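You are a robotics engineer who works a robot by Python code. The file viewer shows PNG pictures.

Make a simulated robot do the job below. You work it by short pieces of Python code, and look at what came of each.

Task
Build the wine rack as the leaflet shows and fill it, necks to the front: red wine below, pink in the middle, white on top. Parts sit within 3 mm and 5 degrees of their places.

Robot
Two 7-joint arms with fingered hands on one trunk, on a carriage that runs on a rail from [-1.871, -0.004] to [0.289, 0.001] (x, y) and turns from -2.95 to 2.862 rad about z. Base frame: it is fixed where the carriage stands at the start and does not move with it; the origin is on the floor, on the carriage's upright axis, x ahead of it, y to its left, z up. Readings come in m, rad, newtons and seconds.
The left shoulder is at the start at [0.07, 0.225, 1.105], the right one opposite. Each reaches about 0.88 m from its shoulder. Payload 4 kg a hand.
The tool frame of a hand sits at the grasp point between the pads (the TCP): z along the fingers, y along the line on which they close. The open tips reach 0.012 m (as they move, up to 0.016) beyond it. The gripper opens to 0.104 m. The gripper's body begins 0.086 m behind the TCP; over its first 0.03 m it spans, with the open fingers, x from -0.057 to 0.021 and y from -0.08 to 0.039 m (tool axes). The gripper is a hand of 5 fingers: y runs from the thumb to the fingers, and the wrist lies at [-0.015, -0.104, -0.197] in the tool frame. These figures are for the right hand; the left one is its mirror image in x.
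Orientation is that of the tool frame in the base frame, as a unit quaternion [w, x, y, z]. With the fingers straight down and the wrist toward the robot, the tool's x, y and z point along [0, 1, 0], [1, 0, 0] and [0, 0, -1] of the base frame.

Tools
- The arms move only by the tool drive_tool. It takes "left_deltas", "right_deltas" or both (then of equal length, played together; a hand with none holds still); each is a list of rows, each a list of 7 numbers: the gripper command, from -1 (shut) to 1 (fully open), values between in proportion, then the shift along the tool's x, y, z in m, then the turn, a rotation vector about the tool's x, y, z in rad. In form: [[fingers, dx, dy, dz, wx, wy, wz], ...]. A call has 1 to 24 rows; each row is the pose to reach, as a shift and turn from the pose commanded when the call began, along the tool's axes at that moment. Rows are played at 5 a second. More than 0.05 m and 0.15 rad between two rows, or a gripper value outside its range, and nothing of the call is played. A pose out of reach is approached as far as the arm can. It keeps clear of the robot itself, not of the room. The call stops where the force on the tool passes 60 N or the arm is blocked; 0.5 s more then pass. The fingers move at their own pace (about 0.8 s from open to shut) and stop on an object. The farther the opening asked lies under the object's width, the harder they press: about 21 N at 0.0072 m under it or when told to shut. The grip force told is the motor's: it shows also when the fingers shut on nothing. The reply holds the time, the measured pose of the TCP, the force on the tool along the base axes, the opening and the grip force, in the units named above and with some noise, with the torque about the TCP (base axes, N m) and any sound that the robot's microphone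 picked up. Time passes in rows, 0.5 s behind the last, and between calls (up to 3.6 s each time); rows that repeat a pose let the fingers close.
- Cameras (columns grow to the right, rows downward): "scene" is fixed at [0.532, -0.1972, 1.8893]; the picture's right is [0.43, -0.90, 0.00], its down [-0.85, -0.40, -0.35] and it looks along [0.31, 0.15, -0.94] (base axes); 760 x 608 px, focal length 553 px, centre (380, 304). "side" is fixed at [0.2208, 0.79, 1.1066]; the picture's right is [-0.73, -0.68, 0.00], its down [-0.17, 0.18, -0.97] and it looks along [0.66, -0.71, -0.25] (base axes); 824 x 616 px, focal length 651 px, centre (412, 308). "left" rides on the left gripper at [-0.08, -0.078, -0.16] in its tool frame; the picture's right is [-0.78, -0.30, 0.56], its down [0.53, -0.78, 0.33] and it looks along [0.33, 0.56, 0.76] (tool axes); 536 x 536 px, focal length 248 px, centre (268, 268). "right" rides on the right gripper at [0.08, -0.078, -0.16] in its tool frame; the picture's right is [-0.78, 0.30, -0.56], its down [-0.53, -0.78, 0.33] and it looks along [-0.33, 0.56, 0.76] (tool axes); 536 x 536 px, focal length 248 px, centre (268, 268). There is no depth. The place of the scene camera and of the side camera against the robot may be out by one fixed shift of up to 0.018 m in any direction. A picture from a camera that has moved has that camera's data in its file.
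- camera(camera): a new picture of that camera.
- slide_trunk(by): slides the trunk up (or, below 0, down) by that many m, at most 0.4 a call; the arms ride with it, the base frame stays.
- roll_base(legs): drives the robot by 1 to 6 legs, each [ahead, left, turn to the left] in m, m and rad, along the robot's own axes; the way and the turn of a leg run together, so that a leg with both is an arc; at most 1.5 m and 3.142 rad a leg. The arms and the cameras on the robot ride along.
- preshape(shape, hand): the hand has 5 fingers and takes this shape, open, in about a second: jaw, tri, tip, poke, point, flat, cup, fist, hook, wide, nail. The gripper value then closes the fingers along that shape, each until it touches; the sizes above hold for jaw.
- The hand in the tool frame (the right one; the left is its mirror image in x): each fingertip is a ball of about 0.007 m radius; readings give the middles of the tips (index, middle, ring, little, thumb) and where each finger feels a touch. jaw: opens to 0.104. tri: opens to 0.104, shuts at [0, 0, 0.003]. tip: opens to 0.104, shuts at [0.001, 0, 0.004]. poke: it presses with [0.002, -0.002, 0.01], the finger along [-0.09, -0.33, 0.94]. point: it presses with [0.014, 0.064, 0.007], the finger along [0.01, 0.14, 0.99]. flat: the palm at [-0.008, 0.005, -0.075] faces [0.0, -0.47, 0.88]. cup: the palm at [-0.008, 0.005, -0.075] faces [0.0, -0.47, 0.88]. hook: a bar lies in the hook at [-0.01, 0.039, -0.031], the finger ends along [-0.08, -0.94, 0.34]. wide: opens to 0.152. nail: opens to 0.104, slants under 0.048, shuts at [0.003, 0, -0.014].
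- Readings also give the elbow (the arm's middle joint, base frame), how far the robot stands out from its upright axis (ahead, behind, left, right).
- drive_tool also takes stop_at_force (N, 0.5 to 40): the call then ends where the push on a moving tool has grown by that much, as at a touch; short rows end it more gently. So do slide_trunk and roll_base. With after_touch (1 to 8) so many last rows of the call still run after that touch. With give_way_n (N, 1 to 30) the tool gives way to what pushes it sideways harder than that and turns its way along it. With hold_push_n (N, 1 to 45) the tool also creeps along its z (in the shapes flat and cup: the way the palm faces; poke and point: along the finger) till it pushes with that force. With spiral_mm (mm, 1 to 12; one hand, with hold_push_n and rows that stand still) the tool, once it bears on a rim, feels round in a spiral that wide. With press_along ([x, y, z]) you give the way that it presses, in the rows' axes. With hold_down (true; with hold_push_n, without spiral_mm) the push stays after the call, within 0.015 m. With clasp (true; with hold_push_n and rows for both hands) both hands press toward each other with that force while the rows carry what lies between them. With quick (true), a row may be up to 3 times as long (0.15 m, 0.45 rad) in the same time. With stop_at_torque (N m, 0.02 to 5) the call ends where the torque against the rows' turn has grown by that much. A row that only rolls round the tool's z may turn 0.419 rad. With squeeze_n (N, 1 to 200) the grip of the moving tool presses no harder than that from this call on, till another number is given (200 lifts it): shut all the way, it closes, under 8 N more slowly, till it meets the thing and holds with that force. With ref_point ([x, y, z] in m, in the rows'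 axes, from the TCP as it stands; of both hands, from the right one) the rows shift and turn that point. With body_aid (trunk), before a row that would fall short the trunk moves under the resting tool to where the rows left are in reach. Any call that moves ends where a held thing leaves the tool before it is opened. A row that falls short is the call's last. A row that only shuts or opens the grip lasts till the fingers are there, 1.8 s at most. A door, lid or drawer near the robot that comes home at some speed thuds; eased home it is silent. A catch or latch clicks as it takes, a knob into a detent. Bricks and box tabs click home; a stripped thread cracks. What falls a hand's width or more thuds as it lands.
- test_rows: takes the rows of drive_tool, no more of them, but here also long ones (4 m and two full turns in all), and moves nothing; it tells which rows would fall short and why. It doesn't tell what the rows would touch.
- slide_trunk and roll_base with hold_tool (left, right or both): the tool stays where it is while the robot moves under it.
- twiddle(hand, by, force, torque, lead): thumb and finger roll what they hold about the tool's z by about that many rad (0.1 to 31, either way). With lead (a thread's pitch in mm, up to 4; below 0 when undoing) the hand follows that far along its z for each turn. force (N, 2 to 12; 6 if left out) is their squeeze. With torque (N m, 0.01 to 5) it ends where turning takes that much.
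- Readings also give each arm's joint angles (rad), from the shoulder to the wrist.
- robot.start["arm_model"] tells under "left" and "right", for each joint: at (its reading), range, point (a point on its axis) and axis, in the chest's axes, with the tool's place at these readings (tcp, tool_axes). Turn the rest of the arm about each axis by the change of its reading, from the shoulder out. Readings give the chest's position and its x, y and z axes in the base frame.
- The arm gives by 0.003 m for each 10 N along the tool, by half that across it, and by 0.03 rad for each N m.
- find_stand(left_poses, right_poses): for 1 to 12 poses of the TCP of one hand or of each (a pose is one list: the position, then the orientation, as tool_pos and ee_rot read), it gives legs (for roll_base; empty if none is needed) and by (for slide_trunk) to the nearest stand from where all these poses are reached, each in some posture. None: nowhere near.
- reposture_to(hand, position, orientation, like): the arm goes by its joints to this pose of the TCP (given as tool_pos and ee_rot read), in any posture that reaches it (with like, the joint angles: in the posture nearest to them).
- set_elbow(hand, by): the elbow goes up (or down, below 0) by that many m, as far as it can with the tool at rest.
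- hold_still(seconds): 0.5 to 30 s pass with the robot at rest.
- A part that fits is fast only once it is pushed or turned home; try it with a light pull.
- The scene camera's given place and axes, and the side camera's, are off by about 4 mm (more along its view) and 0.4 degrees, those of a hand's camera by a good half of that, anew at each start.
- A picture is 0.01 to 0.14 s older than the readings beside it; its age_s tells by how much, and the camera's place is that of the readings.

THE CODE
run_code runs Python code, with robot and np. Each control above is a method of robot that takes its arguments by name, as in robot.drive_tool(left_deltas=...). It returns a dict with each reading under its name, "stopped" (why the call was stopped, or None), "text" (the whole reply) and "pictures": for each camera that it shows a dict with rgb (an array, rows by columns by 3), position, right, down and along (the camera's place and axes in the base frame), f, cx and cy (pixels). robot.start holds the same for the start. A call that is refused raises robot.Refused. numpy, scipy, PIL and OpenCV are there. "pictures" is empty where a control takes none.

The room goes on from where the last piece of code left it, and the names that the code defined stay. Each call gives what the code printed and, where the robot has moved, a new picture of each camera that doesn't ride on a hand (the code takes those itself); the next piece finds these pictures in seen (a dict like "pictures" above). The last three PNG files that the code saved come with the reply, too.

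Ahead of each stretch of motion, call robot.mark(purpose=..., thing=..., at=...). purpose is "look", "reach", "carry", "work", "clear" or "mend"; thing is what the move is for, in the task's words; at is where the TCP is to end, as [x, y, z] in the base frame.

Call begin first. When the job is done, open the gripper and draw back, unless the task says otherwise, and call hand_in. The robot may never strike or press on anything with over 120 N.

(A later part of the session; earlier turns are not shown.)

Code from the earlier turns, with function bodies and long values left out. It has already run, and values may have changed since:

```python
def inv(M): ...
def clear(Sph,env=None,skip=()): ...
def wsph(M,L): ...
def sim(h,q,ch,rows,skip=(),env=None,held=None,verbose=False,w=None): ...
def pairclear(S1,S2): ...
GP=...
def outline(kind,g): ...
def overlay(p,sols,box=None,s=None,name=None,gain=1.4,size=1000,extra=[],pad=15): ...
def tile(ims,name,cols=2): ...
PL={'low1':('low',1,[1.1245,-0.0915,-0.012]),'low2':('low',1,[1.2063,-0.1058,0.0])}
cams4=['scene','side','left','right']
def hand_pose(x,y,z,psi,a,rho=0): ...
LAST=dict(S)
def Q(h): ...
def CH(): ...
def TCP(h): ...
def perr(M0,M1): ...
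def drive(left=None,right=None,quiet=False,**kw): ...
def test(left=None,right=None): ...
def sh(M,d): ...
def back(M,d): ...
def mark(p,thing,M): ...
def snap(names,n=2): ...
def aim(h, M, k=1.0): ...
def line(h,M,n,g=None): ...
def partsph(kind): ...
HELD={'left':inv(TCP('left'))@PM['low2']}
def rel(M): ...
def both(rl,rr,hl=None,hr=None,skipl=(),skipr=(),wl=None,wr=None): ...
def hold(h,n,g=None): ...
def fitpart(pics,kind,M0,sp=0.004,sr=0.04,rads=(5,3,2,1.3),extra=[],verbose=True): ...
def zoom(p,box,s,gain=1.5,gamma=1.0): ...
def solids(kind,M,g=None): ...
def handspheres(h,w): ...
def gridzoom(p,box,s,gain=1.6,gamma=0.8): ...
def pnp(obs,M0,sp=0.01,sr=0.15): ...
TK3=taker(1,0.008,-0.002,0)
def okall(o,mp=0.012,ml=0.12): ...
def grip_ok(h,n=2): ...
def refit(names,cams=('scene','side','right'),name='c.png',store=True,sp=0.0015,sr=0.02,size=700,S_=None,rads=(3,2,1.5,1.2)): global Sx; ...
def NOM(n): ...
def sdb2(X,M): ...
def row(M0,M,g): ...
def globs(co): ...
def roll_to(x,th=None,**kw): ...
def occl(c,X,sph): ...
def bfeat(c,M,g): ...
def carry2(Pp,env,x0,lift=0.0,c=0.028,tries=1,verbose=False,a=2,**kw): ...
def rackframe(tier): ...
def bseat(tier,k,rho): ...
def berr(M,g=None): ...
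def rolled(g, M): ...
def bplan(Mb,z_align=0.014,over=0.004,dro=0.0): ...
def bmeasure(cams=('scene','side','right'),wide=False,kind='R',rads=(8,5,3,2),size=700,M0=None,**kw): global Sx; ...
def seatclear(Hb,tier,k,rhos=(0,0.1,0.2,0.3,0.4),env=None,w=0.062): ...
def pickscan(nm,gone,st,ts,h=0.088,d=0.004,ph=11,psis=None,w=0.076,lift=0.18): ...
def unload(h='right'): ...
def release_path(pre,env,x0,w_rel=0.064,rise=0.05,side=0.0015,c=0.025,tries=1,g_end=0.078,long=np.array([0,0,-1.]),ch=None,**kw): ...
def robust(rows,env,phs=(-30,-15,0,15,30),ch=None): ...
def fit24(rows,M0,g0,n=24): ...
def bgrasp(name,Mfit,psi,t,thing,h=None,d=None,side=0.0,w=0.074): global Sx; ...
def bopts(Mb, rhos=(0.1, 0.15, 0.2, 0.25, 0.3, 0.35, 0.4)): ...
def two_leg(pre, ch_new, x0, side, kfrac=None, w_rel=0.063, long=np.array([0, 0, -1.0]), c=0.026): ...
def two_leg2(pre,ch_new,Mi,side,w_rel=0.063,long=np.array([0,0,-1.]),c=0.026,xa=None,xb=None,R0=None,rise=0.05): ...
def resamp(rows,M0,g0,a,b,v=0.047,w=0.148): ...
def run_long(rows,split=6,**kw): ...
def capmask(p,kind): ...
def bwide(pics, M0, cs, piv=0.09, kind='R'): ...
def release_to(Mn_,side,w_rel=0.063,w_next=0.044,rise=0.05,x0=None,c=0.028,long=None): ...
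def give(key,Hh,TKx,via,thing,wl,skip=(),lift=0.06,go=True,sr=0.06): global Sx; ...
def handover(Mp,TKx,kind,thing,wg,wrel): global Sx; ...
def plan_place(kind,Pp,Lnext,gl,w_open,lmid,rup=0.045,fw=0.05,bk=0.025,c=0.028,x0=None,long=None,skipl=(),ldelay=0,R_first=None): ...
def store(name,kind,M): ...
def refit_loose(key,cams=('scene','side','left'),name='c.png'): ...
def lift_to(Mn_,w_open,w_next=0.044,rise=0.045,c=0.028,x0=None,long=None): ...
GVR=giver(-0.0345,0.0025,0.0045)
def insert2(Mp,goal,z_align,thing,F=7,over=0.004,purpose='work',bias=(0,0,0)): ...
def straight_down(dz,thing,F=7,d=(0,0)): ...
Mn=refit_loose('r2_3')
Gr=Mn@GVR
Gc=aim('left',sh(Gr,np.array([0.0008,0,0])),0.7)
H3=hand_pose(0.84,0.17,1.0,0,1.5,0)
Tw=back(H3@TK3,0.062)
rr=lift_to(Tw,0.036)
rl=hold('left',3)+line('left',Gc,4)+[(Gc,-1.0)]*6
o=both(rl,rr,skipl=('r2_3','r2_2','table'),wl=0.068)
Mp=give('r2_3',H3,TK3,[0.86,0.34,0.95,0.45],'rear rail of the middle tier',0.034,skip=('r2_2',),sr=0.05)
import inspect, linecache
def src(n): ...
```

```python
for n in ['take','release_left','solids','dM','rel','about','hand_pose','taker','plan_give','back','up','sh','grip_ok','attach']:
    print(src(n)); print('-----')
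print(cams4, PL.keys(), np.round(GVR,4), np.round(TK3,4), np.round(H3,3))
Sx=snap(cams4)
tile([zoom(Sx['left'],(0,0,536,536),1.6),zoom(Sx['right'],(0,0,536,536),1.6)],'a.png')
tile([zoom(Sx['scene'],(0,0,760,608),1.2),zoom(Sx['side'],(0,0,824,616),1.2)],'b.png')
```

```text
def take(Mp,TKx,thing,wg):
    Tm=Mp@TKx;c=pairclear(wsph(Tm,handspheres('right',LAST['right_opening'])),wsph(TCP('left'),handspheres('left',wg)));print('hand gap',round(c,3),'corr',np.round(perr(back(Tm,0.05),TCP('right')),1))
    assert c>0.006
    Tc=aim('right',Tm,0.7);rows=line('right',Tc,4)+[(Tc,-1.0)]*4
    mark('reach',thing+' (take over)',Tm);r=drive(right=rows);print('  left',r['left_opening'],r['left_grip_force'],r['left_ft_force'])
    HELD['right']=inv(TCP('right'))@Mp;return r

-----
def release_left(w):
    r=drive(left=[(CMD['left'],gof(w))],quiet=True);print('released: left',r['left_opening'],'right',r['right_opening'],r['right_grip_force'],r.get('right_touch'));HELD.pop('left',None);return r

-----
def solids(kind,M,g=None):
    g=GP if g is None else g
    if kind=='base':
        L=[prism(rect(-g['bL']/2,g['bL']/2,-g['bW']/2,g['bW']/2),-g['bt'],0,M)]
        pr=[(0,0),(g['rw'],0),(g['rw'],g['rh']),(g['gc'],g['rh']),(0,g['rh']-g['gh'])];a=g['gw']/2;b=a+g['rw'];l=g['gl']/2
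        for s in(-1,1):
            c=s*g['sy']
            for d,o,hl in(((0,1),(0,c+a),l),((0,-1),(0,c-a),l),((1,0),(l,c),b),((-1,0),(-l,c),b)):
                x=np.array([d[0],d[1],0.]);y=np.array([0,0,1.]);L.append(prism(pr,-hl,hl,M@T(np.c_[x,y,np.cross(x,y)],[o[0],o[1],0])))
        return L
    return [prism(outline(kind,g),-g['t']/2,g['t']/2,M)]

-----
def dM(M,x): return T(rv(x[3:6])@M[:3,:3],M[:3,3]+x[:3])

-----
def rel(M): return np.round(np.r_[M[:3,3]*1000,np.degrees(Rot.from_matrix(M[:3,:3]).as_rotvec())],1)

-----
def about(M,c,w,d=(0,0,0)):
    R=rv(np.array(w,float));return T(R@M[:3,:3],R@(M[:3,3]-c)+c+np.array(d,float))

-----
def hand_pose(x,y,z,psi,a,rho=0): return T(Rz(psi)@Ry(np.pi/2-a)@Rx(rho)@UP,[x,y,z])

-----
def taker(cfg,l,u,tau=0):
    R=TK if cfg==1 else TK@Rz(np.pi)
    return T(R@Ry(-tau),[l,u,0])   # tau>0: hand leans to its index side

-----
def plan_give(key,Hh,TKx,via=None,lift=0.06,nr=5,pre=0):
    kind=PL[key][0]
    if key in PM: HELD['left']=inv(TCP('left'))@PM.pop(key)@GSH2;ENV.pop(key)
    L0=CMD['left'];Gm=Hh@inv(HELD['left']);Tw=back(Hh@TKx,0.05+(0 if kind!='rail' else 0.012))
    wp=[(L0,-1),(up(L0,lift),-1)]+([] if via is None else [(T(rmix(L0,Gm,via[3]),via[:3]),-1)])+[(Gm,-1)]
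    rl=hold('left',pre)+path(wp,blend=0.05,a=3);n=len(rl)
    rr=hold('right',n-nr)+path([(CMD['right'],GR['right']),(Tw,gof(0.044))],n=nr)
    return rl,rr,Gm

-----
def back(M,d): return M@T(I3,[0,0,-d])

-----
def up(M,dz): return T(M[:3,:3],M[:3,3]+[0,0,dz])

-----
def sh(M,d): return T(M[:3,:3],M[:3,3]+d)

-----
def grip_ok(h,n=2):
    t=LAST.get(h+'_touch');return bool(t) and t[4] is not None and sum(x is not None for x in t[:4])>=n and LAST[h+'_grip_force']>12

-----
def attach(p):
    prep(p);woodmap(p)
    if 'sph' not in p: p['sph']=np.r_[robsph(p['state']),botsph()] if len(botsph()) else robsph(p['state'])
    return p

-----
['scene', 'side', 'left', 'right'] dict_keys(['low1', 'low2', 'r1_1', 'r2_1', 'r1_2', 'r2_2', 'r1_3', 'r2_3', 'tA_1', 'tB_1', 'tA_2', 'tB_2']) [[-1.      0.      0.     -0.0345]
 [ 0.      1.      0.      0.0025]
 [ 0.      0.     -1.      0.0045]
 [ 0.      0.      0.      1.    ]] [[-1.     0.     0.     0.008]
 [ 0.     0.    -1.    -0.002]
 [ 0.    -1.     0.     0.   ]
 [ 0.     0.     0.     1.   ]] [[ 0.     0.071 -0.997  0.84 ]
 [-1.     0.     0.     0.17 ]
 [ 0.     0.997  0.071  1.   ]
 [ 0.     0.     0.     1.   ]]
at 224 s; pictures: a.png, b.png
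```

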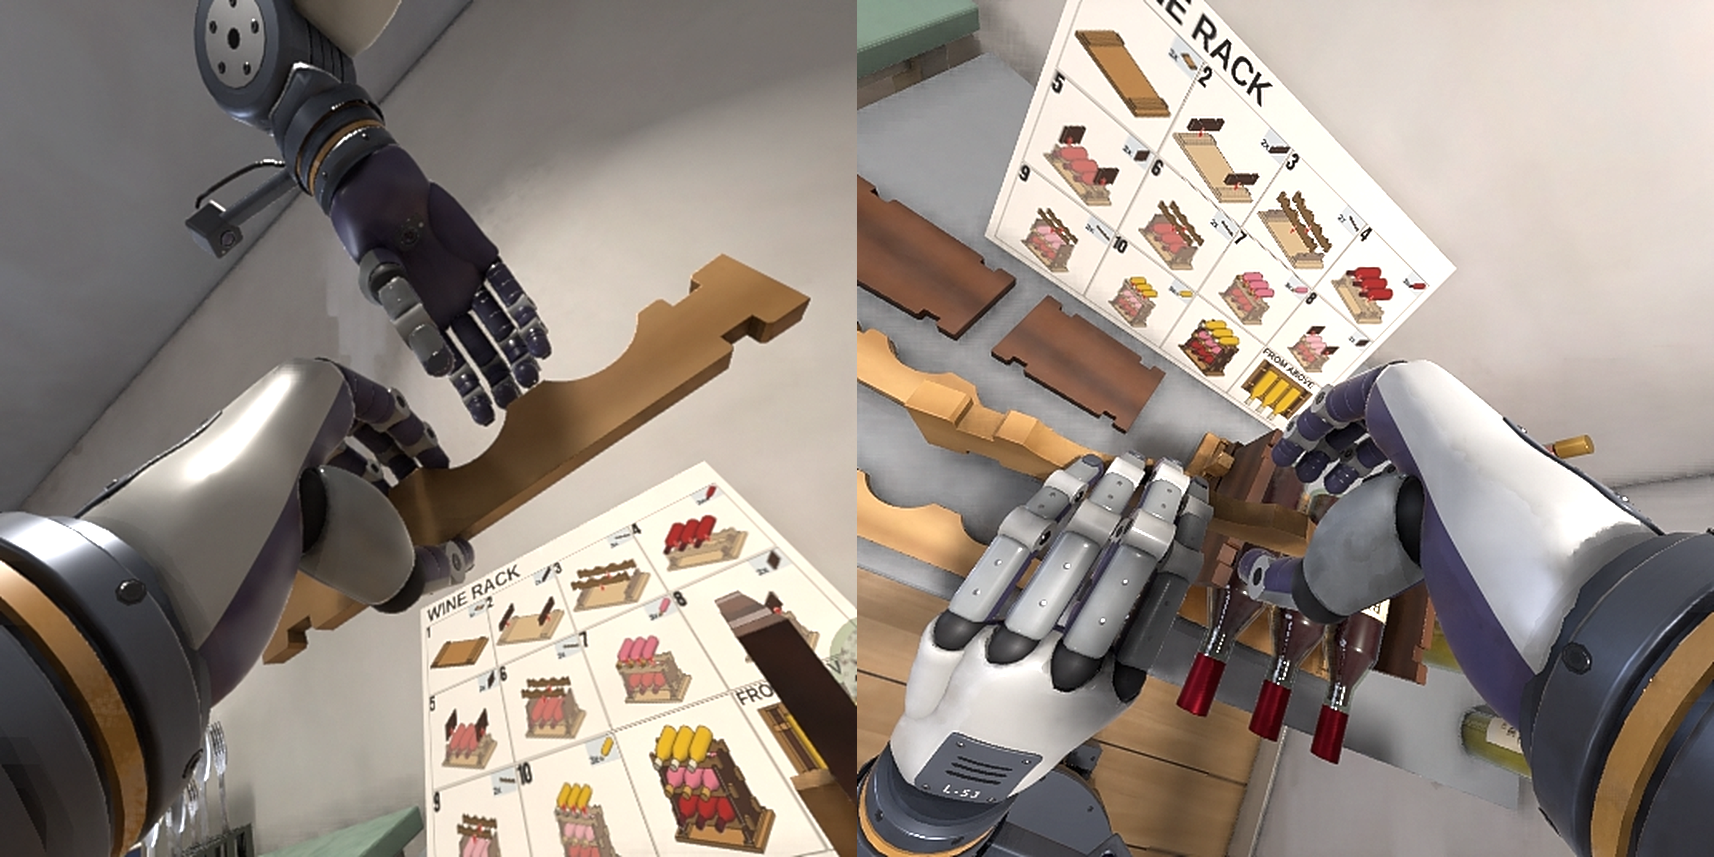

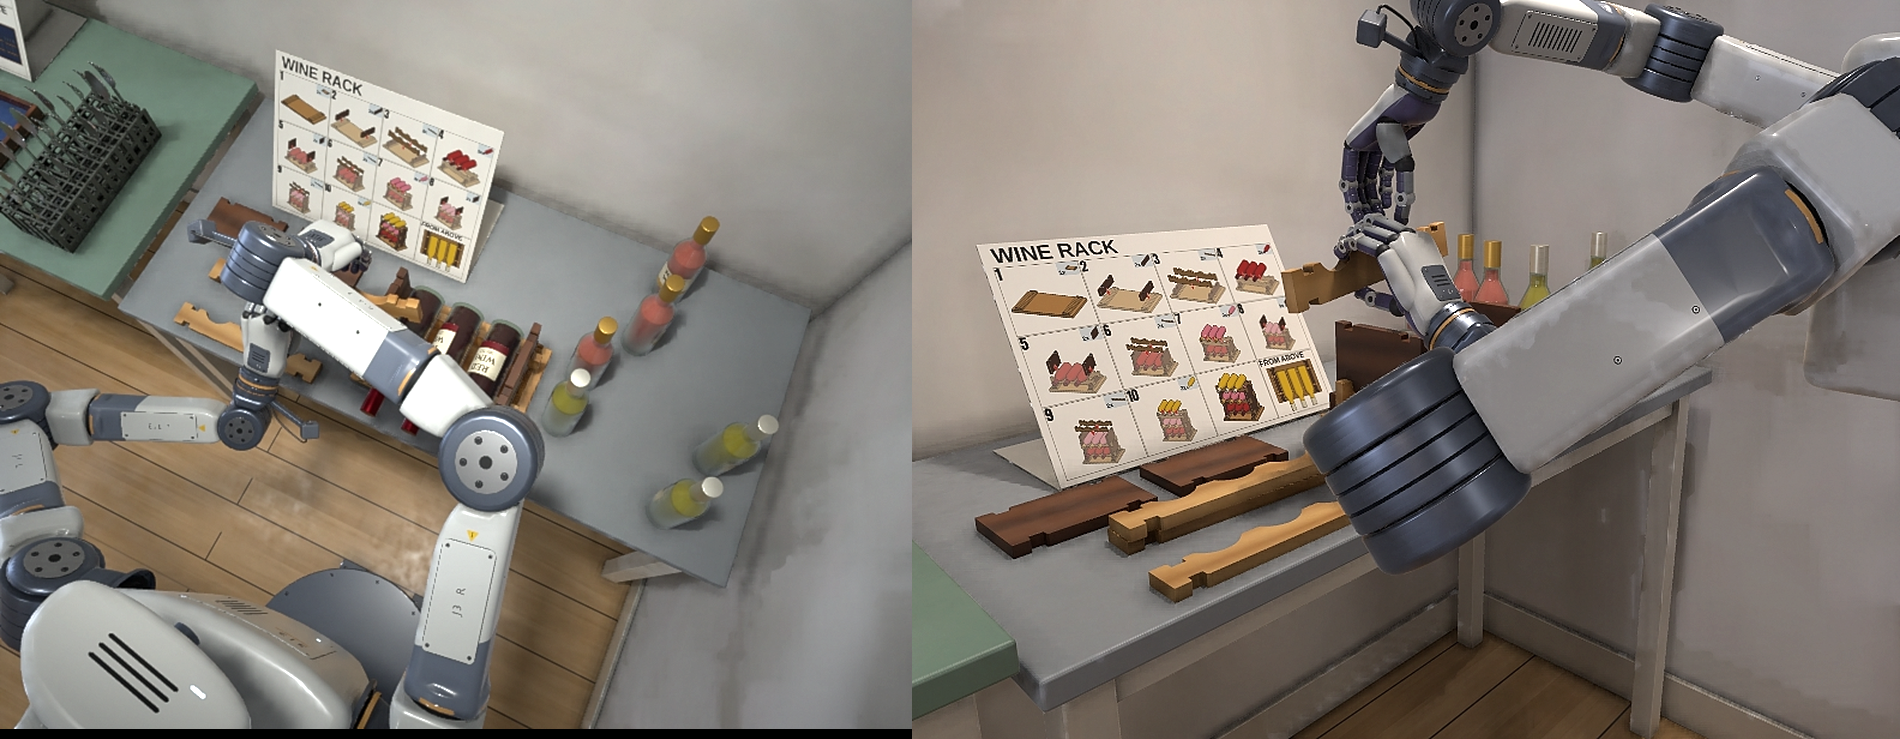

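```python
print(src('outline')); print(GP); print(np.round(outline('rail',GP),4).tolist())
print(rel(inv(H3)@Mp)); print(LAST['left_touch'],LAST['left_opening'],LAST['left_grip_force'])
tile([gridzoom(Sx['left'],(385,145,520,245),7),gridzoom(Sx['left'],(150,340,240,425),8)],'a.png')
tile([gridzoom(Sx['side'],(300,200,370,275),10),gridzoom(Sx['side'],(405,175,460,225),12)],'b.png')
tile([gridzoom(Sx['scene'],(290,225,365,285),10),gridzoom(Sx['scene'],(160,195,220,250),12)],'c.png')
```

```text
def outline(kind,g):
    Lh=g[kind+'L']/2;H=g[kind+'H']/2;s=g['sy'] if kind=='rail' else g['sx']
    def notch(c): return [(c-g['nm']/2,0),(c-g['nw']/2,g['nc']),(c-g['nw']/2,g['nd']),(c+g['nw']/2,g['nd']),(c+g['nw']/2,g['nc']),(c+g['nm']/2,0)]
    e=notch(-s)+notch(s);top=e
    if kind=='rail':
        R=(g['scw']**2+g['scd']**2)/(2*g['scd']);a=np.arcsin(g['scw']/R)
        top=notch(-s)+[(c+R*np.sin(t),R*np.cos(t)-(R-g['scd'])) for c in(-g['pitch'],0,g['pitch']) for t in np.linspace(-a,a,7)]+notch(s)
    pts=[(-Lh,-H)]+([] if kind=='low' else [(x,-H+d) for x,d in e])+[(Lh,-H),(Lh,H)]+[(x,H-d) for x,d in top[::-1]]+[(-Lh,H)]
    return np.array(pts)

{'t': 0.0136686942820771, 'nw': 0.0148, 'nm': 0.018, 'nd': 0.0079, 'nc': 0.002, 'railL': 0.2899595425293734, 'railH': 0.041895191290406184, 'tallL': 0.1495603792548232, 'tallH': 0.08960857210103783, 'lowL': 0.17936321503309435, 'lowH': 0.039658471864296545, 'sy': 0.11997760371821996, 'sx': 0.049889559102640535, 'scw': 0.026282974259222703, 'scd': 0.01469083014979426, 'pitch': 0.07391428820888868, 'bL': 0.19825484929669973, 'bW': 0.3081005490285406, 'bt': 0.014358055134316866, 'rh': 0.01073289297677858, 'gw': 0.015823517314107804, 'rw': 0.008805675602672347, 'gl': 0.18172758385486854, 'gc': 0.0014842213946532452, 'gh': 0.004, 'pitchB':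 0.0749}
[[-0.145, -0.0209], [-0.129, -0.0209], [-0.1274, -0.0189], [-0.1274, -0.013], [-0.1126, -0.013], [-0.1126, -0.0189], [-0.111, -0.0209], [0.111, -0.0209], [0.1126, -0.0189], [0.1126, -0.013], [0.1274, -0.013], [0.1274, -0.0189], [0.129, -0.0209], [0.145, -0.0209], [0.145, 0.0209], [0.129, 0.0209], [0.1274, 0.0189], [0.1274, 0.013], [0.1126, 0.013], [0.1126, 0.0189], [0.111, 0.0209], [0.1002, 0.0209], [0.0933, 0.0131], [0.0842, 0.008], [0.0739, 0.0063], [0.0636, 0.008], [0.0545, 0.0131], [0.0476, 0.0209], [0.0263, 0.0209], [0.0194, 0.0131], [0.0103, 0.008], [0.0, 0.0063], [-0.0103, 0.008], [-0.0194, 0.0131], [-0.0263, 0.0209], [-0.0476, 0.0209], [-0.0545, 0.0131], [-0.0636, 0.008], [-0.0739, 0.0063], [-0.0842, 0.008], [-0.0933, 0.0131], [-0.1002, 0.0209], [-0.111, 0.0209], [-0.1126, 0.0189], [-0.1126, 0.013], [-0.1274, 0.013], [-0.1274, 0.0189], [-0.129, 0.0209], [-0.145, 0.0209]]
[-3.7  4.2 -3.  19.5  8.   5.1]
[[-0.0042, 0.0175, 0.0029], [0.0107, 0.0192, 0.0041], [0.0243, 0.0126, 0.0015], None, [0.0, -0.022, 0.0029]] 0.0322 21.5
at 224 s; pictures: a.png, b.png, c.png
```

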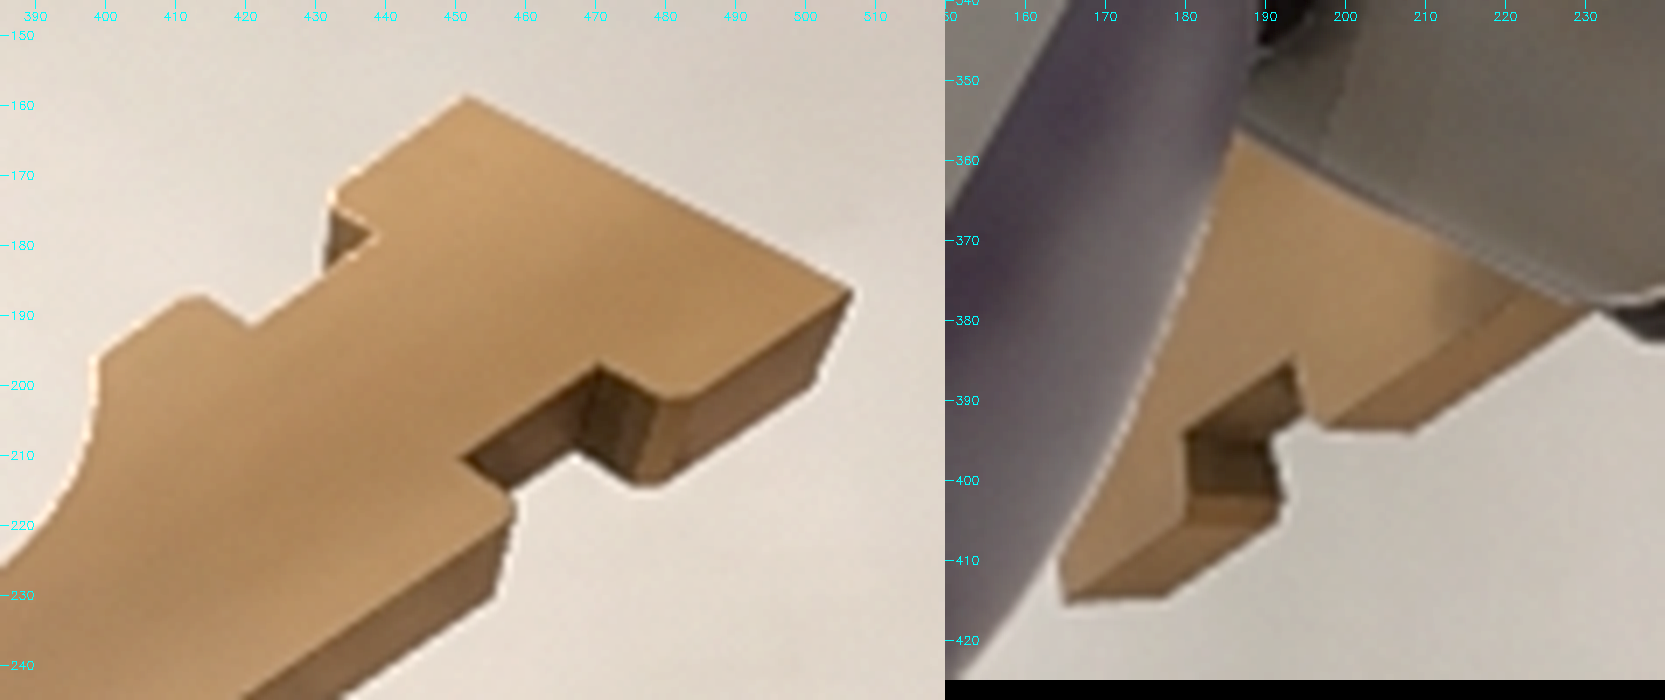

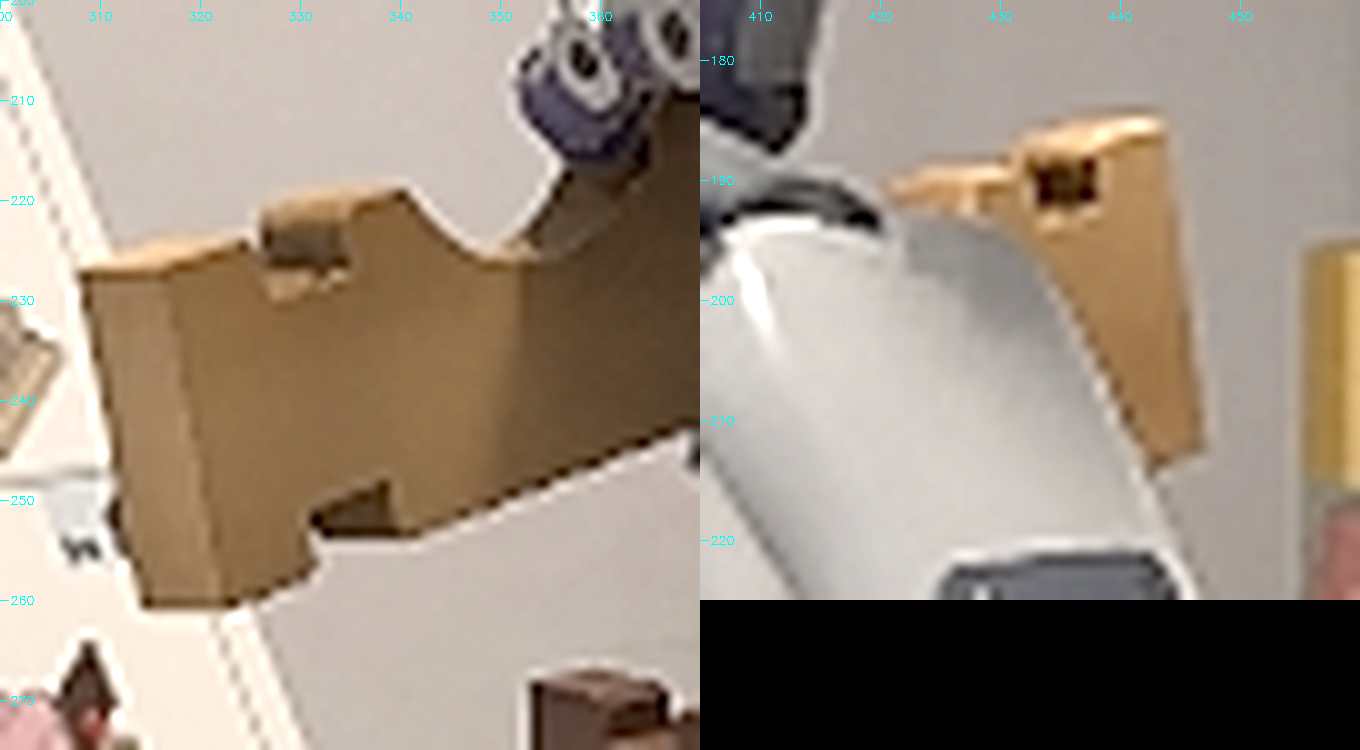

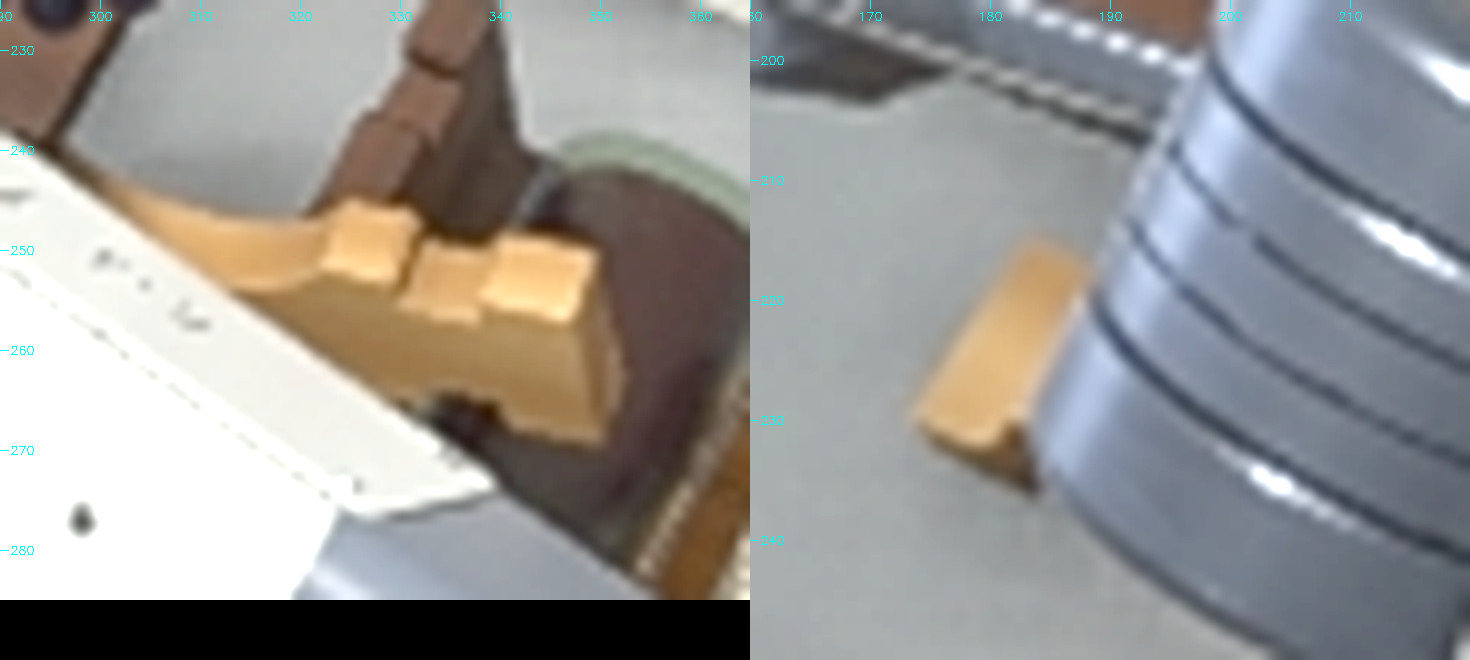

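```python
a_,b_,t_=0.145,0.02095,0.00683
obs=[(Sx['left'],np.array([a_,b_,t_]),(451.6,158.6)),(Sx['left'],np.array([a_,-b_,t_]),(506.9,186.3)),(Sx['left'],np.array([a_,-b_,-t_]),(501.3,200.3)),
(Sx['left'],np.array([-a_,-b_,t_]),(164.9,415.5)),(Sx['left'],np.array([-a_,-b_,-t_]),(177.5,414.7)),
(Sx['side'],np.array([-a_,b_,t_]),(316.3,227.5)),(Sx['side'],np.array([-a_,b_,-t_]),(308,227)),(Sx['side'],np.array([-a_,-b_,t_]),(322.3,260.8)),(Sx['side'],np.array([-a_,-b_,-t_]),(314.3,260.7)),
(Sx['side'],np.array([a_,b_,t_]),(443.75,185.2)),(Sx['side'],np.array([a_,-b_,t_]),(447.2,212.7)),
(Sx['scene'],np.array([a_,b_,t_]),(346.7,257)),(Sx['scene'],np.array([a_,b_,-t_]),(349.7,250)),(Sx['scene'],np.array([a_,-b_,t_]),(350.3,269.5))]
M1=pnp([(p,X[None],np.array(u)) for p,X,u in obs],H3,sp=0.02,sr=0.4)
print(rel(inv(H3)@M1))
Mp,cs=fitpart(list(Sx.values()),'rail',M1,rads=(3,2,1.5,1.2))
print(rel(inv(H3)@Mp))
tile([overlay(c,solids('rail',Mp),gain=1.8,size=800) for c in cs],'c.png')
```

```text
pnp res [ 0.6 -1.5  1.4  0.4 -0.   0.  -0.9  1.7 -0.9  1.3 -0.5 -1.7 -0.9 -1.2 -0.6 -0.1 -1.2 -0.3 -0.3 -1.6 -0.8 -1.5  1.  -0.6  0.4 -0.4  0.8 -1. ]
[-3.3  6.1 -2.8  0.5  9.   6.9]
fit: [(34, 0.2), (87, 0.16), (313, 0.18), (151, 0.14)]
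  moved [-0.7  0.1 -0.2 -3.3 28.7 -3.9] sd [0.6 0.6 0.6 1.9 3.8 1.8]
[-3.4  5.8 -2.1 -1.2  8.9  7. ]
at 224 s; pictures: c.png
```

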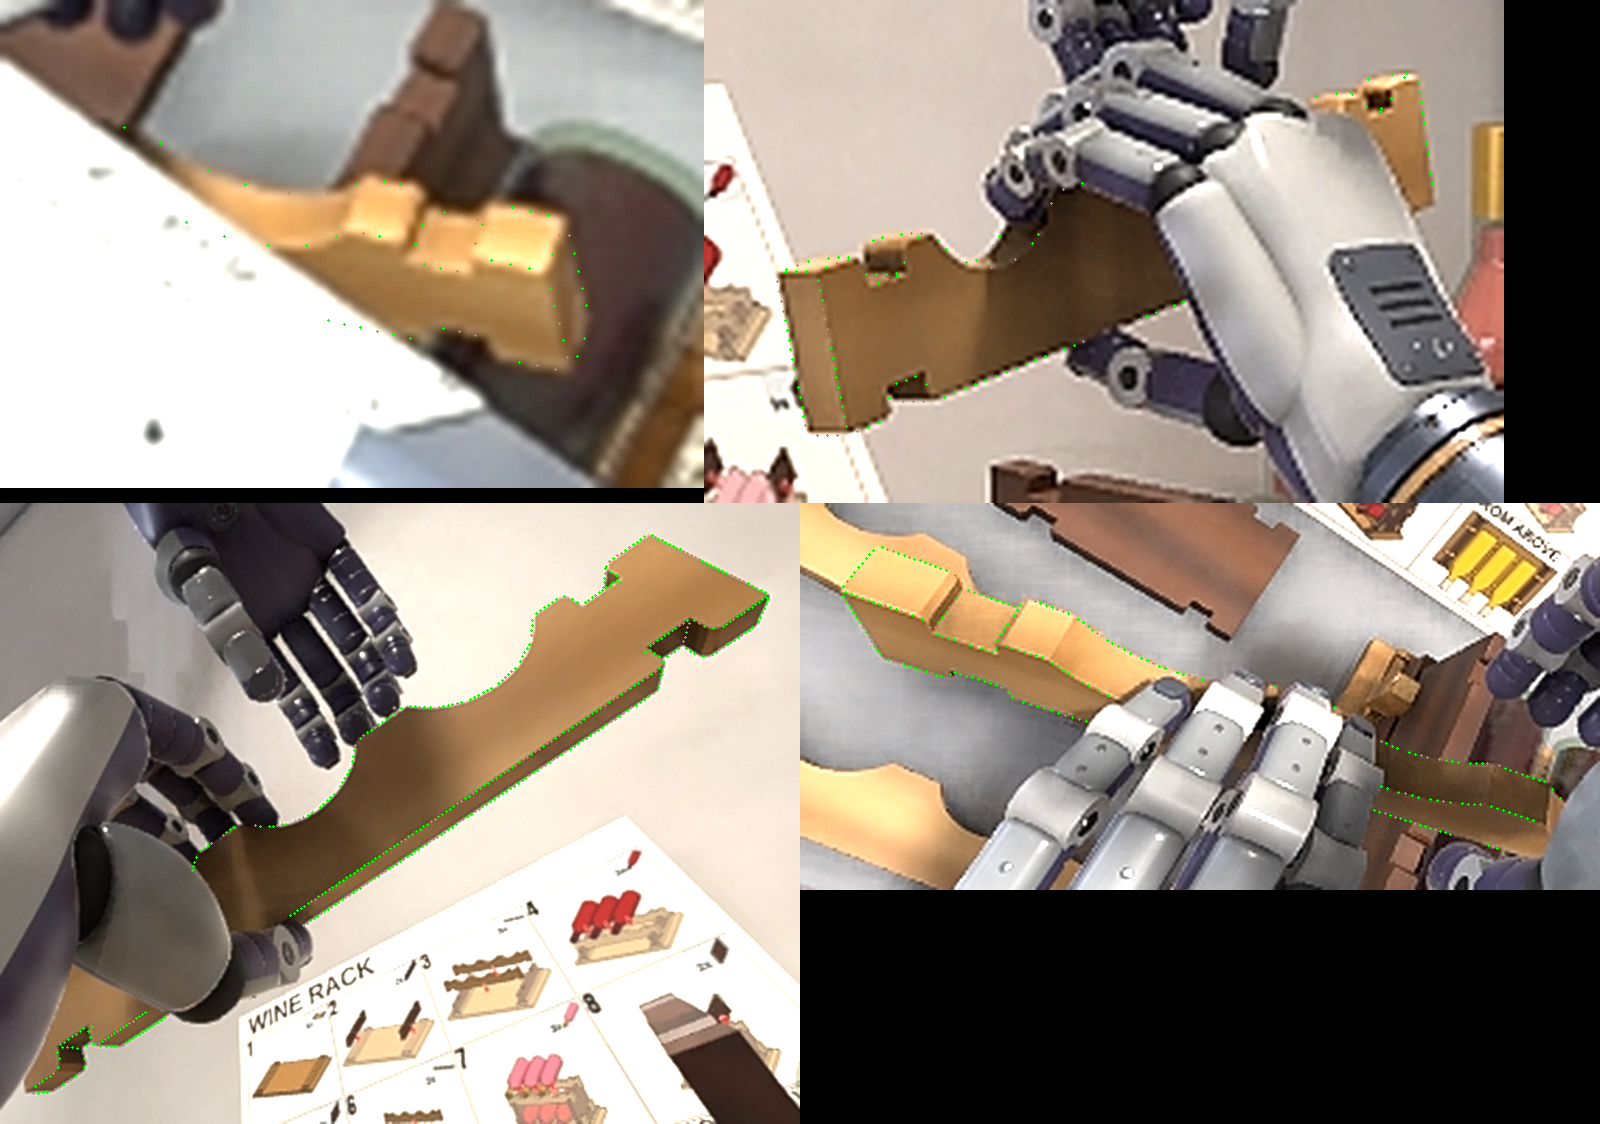

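```python
HELD['left']=inv(TCP('left'))@Mp
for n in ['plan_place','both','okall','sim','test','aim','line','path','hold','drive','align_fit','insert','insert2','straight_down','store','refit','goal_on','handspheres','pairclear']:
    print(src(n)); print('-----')
Tm=Mp@TK3
print(pairclear(wsph(Tm,handspheres('right',LAST['right_opening'])),wsph(TCP('left'),handspheres('left',0.034))), perr(back(Tm,0.05),TCP('right')))
```

```text
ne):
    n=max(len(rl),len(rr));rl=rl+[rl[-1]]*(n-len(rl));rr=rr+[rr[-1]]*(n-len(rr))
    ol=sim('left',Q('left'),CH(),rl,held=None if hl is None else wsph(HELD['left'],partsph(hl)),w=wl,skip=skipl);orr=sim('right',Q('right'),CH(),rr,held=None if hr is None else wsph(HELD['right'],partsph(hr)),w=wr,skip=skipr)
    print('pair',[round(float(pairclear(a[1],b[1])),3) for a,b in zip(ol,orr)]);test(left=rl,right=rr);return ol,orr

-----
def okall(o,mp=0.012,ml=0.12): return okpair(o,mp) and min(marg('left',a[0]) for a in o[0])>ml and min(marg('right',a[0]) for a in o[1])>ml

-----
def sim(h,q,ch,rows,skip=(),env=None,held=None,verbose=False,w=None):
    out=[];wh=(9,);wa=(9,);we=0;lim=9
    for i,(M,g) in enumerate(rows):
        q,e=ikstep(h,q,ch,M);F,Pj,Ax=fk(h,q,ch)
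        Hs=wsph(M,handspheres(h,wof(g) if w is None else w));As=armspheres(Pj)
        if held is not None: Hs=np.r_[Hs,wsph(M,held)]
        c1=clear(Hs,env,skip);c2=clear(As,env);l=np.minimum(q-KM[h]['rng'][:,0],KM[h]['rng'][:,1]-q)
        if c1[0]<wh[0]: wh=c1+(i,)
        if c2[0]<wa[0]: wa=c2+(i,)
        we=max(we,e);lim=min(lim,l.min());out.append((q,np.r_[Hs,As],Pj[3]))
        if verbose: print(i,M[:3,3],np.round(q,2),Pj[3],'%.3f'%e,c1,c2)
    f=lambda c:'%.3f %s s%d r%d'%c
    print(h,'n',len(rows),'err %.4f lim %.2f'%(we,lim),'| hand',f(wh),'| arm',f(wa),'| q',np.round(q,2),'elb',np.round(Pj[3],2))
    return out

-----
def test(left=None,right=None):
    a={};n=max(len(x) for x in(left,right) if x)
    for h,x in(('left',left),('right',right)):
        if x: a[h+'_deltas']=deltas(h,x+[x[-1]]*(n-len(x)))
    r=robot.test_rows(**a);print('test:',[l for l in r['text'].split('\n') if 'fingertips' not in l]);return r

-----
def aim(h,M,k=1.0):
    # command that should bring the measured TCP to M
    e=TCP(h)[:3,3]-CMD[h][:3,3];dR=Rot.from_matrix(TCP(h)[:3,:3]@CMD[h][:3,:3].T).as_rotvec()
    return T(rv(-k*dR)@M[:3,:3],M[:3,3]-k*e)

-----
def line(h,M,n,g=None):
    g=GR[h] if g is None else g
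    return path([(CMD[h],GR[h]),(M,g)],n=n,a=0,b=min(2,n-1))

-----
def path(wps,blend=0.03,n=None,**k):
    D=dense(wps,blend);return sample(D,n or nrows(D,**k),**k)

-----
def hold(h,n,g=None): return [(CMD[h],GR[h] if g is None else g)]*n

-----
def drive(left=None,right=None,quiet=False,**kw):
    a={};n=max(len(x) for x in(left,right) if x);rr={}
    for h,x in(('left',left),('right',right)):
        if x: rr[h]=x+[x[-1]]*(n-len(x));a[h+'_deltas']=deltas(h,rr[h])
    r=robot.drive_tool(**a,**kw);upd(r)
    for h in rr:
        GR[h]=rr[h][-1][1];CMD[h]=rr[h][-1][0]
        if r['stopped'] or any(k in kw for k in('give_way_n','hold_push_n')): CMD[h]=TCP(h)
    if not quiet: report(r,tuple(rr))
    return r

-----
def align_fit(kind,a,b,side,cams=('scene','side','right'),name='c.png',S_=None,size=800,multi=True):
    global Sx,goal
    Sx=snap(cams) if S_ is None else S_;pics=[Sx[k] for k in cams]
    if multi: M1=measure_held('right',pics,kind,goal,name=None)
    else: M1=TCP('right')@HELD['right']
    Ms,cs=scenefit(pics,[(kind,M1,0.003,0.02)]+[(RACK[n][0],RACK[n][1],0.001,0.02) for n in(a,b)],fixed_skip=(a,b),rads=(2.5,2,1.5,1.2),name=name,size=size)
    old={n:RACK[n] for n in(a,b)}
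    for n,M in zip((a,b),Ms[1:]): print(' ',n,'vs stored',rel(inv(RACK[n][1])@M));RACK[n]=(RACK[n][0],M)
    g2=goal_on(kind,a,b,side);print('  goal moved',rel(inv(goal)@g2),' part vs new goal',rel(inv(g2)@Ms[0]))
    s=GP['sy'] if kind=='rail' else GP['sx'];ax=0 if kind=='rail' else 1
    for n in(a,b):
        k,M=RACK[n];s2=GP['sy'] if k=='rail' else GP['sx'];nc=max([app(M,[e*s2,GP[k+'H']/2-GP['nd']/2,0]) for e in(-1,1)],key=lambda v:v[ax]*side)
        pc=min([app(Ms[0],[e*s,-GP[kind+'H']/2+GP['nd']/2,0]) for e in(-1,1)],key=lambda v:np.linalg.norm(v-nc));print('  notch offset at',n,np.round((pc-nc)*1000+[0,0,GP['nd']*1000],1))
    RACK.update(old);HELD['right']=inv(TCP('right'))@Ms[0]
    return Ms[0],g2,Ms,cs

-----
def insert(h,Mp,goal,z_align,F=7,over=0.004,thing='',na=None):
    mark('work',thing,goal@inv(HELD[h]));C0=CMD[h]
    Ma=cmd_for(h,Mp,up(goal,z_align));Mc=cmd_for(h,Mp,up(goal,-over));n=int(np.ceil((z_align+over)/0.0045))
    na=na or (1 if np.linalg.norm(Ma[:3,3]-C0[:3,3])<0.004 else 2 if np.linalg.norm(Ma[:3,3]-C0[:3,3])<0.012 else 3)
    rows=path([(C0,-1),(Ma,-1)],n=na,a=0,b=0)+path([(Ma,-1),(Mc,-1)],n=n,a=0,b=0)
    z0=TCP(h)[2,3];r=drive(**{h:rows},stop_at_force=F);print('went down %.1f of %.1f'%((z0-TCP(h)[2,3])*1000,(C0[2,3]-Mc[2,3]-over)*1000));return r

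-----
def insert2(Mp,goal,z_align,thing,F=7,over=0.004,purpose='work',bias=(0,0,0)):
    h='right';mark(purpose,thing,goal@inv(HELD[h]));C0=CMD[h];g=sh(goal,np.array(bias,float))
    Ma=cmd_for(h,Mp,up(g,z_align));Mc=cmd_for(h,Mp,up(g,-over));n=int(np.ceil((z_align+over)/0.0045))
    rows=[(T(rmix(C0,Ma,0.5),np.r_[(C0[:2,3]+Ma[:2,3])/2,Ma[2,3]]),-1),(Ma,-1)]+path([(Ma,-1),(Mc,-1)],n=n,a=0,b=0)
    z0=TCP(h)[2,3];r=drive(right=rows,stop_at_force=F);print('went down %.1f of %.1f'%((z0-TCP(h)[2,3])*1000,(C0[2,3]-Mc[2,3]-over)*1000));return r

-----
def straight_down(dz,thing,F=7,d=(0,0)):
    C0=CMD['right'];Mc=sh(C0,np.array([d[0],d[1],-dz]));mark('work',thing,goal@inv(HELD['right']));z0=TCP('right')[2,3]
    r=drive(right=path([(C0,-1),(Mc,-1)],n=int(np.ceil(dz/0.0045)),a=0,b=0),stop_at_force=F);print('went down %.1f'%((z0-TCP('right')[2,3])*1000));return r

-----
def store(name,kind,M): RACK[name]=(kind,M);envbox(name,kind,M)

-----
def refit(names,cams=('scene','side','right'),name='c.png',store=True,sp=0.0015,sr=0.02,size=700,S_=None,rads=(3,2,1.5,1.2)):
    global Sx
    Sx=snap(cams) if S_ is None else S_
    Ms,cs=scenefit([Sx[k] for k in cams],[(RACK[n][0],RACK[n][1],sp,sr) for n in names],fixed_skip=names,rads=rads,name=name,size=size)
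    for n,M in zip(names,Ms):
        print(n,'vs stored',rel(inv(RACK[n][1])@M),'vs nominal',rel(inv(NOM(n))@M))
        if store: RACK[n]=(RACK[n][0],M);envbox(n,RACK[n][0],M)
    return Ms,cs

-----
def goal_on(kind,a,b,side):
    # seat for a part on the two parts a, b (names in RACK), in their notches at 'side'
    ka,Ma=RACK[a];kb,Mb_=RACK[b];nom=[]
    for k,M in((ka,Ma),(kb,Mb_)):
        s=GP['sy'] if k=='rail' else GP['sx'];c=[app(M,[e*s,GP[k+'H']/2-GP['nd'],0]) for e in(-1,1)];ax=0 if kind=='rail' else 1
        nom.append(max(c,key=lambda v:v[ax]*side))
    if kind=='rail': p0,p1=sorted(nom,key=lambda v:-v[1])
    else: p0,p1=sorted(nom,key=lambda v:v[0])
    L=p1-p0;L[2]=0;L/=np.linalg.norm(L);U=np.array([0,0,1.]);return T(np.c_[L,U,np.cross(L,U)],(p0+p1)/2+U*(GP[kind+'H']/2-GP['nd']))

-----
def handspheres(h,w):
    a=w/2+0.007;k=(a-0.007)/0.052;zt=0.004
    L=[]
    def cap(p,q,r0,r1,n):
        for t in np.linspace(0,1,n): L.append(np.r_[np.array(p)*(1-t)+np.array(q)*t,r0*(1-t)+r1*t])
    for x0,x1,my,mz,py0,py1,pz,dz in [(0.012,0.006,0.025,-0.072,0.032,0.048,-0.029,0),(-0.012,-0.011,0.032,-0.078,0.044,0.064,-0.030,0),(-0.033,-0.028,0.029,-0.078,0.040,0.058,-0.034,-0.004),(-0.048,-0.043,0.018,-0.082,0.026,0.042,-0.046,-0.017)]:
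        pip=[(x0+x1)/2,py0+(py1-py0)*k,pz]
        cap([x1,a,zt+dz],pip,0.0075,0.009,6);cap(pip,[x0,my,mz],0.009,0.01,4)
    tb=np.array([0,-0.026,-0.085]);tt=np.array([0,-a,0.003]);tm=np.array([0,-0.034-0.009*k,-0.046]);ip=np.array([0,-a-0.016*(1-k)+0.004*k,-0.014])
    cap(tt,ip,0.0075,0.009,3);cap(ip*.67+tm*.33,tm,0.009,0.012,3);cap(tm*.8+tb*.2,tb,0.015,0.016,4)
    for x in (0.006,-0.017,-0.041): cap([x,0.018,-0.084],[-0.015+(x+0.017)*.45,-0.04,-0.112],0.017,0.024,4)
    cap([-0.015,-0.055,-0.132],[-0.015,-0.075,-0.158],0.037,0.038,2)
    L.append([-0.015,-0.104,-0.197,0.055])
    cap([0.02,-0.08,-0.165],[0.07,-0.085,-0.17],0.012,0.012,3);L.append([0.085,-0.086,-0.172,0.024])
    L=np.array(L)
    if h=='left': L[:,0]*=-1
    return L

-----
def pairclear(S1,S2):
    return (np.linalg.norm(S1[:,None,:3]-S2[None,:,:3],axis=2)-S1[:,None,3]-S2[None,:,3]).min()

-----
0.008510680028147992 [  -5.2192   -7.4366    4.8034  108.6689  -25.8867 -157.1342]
at 224 s; pictures: none, as the robot has not moved
```

```python
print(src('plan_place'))
Tc=aim('right',Tm,0.7);rows=line('right',Tc,5)+[(Tc,-1.0)]*4
o=sim('right',Q('right'),CH(),rows,w=0.042)
print([round(float(pairclear(a[1],wsph(TCP('left'),handspheres('left',0.034)))),3) for a in o])
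print([round(float(pairclear(wsph(M,handspheres('right',0.042)),wsph(Mp,partsph('rail')))),3) for M,g in rows])
r=test(right=rows)
print(np.round(Q('right'),2))
```

```text
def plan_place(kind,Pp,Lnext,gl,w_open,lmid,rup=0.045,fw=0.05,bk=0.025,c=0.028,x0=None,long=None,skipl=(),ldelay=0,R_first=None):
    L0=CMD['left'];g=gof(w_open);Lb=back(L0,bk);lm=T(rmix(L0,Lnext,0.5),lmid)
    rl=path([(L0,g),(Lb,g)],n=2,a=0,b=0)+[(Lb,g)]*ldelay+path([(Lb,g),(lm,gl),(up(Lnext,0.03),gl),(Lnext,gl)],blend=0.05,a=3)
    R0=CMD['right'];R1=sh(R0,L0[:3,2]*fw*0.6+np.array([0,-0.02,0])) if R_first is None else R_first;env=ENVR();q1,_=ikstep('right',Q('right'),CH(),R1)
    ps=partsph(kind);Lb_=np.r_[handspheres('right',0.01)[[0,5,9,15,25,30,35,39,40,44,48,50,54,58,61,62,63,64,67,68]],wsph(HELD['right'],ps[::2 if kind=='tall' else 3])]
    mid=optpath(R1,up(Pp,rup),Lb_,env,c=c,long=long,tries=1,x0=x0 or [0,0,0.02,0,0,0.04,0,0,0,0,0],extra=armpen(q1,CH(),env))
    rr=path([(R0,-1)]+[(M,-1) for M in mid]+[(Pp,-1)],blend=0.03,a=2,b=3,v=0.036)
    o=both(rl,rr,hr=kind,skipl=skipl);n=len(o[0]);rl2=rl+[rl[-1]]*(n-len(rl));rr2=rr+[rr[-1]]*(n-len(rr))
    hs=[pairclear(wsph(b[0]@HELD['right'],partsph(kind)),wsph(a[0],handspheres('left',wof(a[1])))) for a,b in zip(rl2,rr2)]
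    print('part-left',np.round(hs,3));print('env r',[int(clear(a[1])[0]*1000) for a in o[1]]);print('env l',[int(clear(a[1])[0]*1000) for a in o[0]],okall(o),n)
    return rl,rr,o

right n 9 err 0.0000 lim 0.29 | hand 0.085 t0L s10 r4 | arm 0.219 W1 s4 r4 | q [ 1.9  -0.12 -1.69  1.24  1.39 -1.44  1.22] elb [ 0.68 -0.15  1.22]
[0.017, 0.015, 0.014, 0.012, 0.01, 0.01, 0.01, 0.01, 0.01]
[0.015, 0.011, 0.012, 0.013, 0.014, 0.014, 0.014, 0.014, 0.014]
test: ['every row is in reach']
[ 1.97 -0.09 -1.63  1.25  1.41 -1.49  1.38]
at 224 s; pictures: scene, side
```

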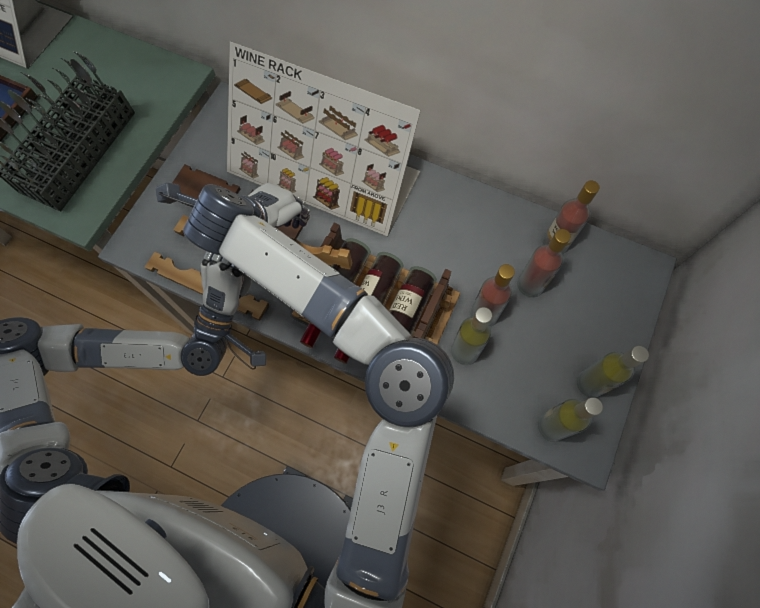

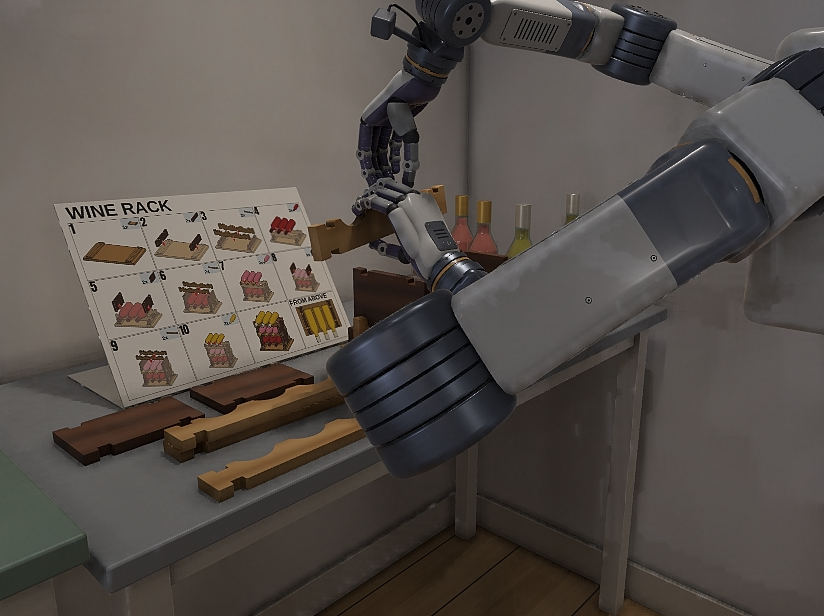

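```python
g_=[pairclear(wsph(Tm,handspheres('right',0.012)),wsph(TCP('left'),handspheres('left',w))) for w in (0.034,0.05,0.068)]
print(g_)
assert min(g_)>0.004
Mp=handover(Mp,TK3,'rail','rear rail of the middle tier',0.034,0.068)
```

```text
[np.float64(0.008682487698659641), np.float64(0.007410237215177315), np.float64(0.006062871079041923)]
hand gap 0.009 corr [  -5.2   -7.4    4.8  108.7  -25.9 -157.1]
t 227.4 stopped: None | base [0.2825, 0.0009, 0.038] z 1.1108
  * left_mean force : [0.75, 0.52, -1.46]
  * left_touch : [[-0.0038, 0.0171, 0.0027], [0.0101, 0.0185, 0.0034], [0.0232, 0.0125, -0.0002], None, [-0.0002, -0.0216, 0.0032]]
  * right_mean force : [-1.11, -0.78, -0.1]
  * right_touch : [[0.006, 0.0052, 0.0034], [-0.011, 0.0042, 0.0042], [-0.0276, 0.003, -0.0007], [-0.0419, 0.0017, -0.0127], [0.0, -0.0091, 0.0031]]
  * right joints allow a turn about the tool's z of : [0.524, -1.92]
  right [0.8432, 0.165, 1.0048] err [-1.7  1.1 -0.5 -5.9 -3.1  3.6] F [-1.8, -0.7, 1.0] Tq [0.04, 0.05, 0.13] open 0.0057 grip 20.9 
     q [ 1.86 -0.12 -1.64  1.24  1.32 -1.48  1.21] elb [0.6823, -0.1481, 1.2029] sw 14
  left 0.0314 21.0 [1.4, 0.8, -1.5]
released: left 0.0649 right 0.0057 20.9 [[0.0057, 0.0061, 0.0037], [-0.0115, 0.0041, 0.003], [-0.0261, 0.0019, 0.0001], [-0.0417, 0.0004, -0.0125], [0.0015, -0.008, 0.0035]]
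multi [ -1.2   1.5  -0.6 -37.8  11.  -25.6] [0.87 0.87 0.85 0.74 0.66 0.56 0.48 0.42 0.35]
fit: [(35, 0.17), (93, 0.14), (330, 0.18), (160, 0.2)]
  moved [ 0.1 -0.2  0.5  1.5  2.1 -7.9] sd [0.6 0.6 0.6 1.7 3.9 2. ]
  change in part frame [-1.3 -0.3  0.7 -1.1 -2.   1.8]
in hand [-1.5  0.5 -0.2 -1.8  1.  -8.2]
at 229 s; pictures: scene, side, c.png
```

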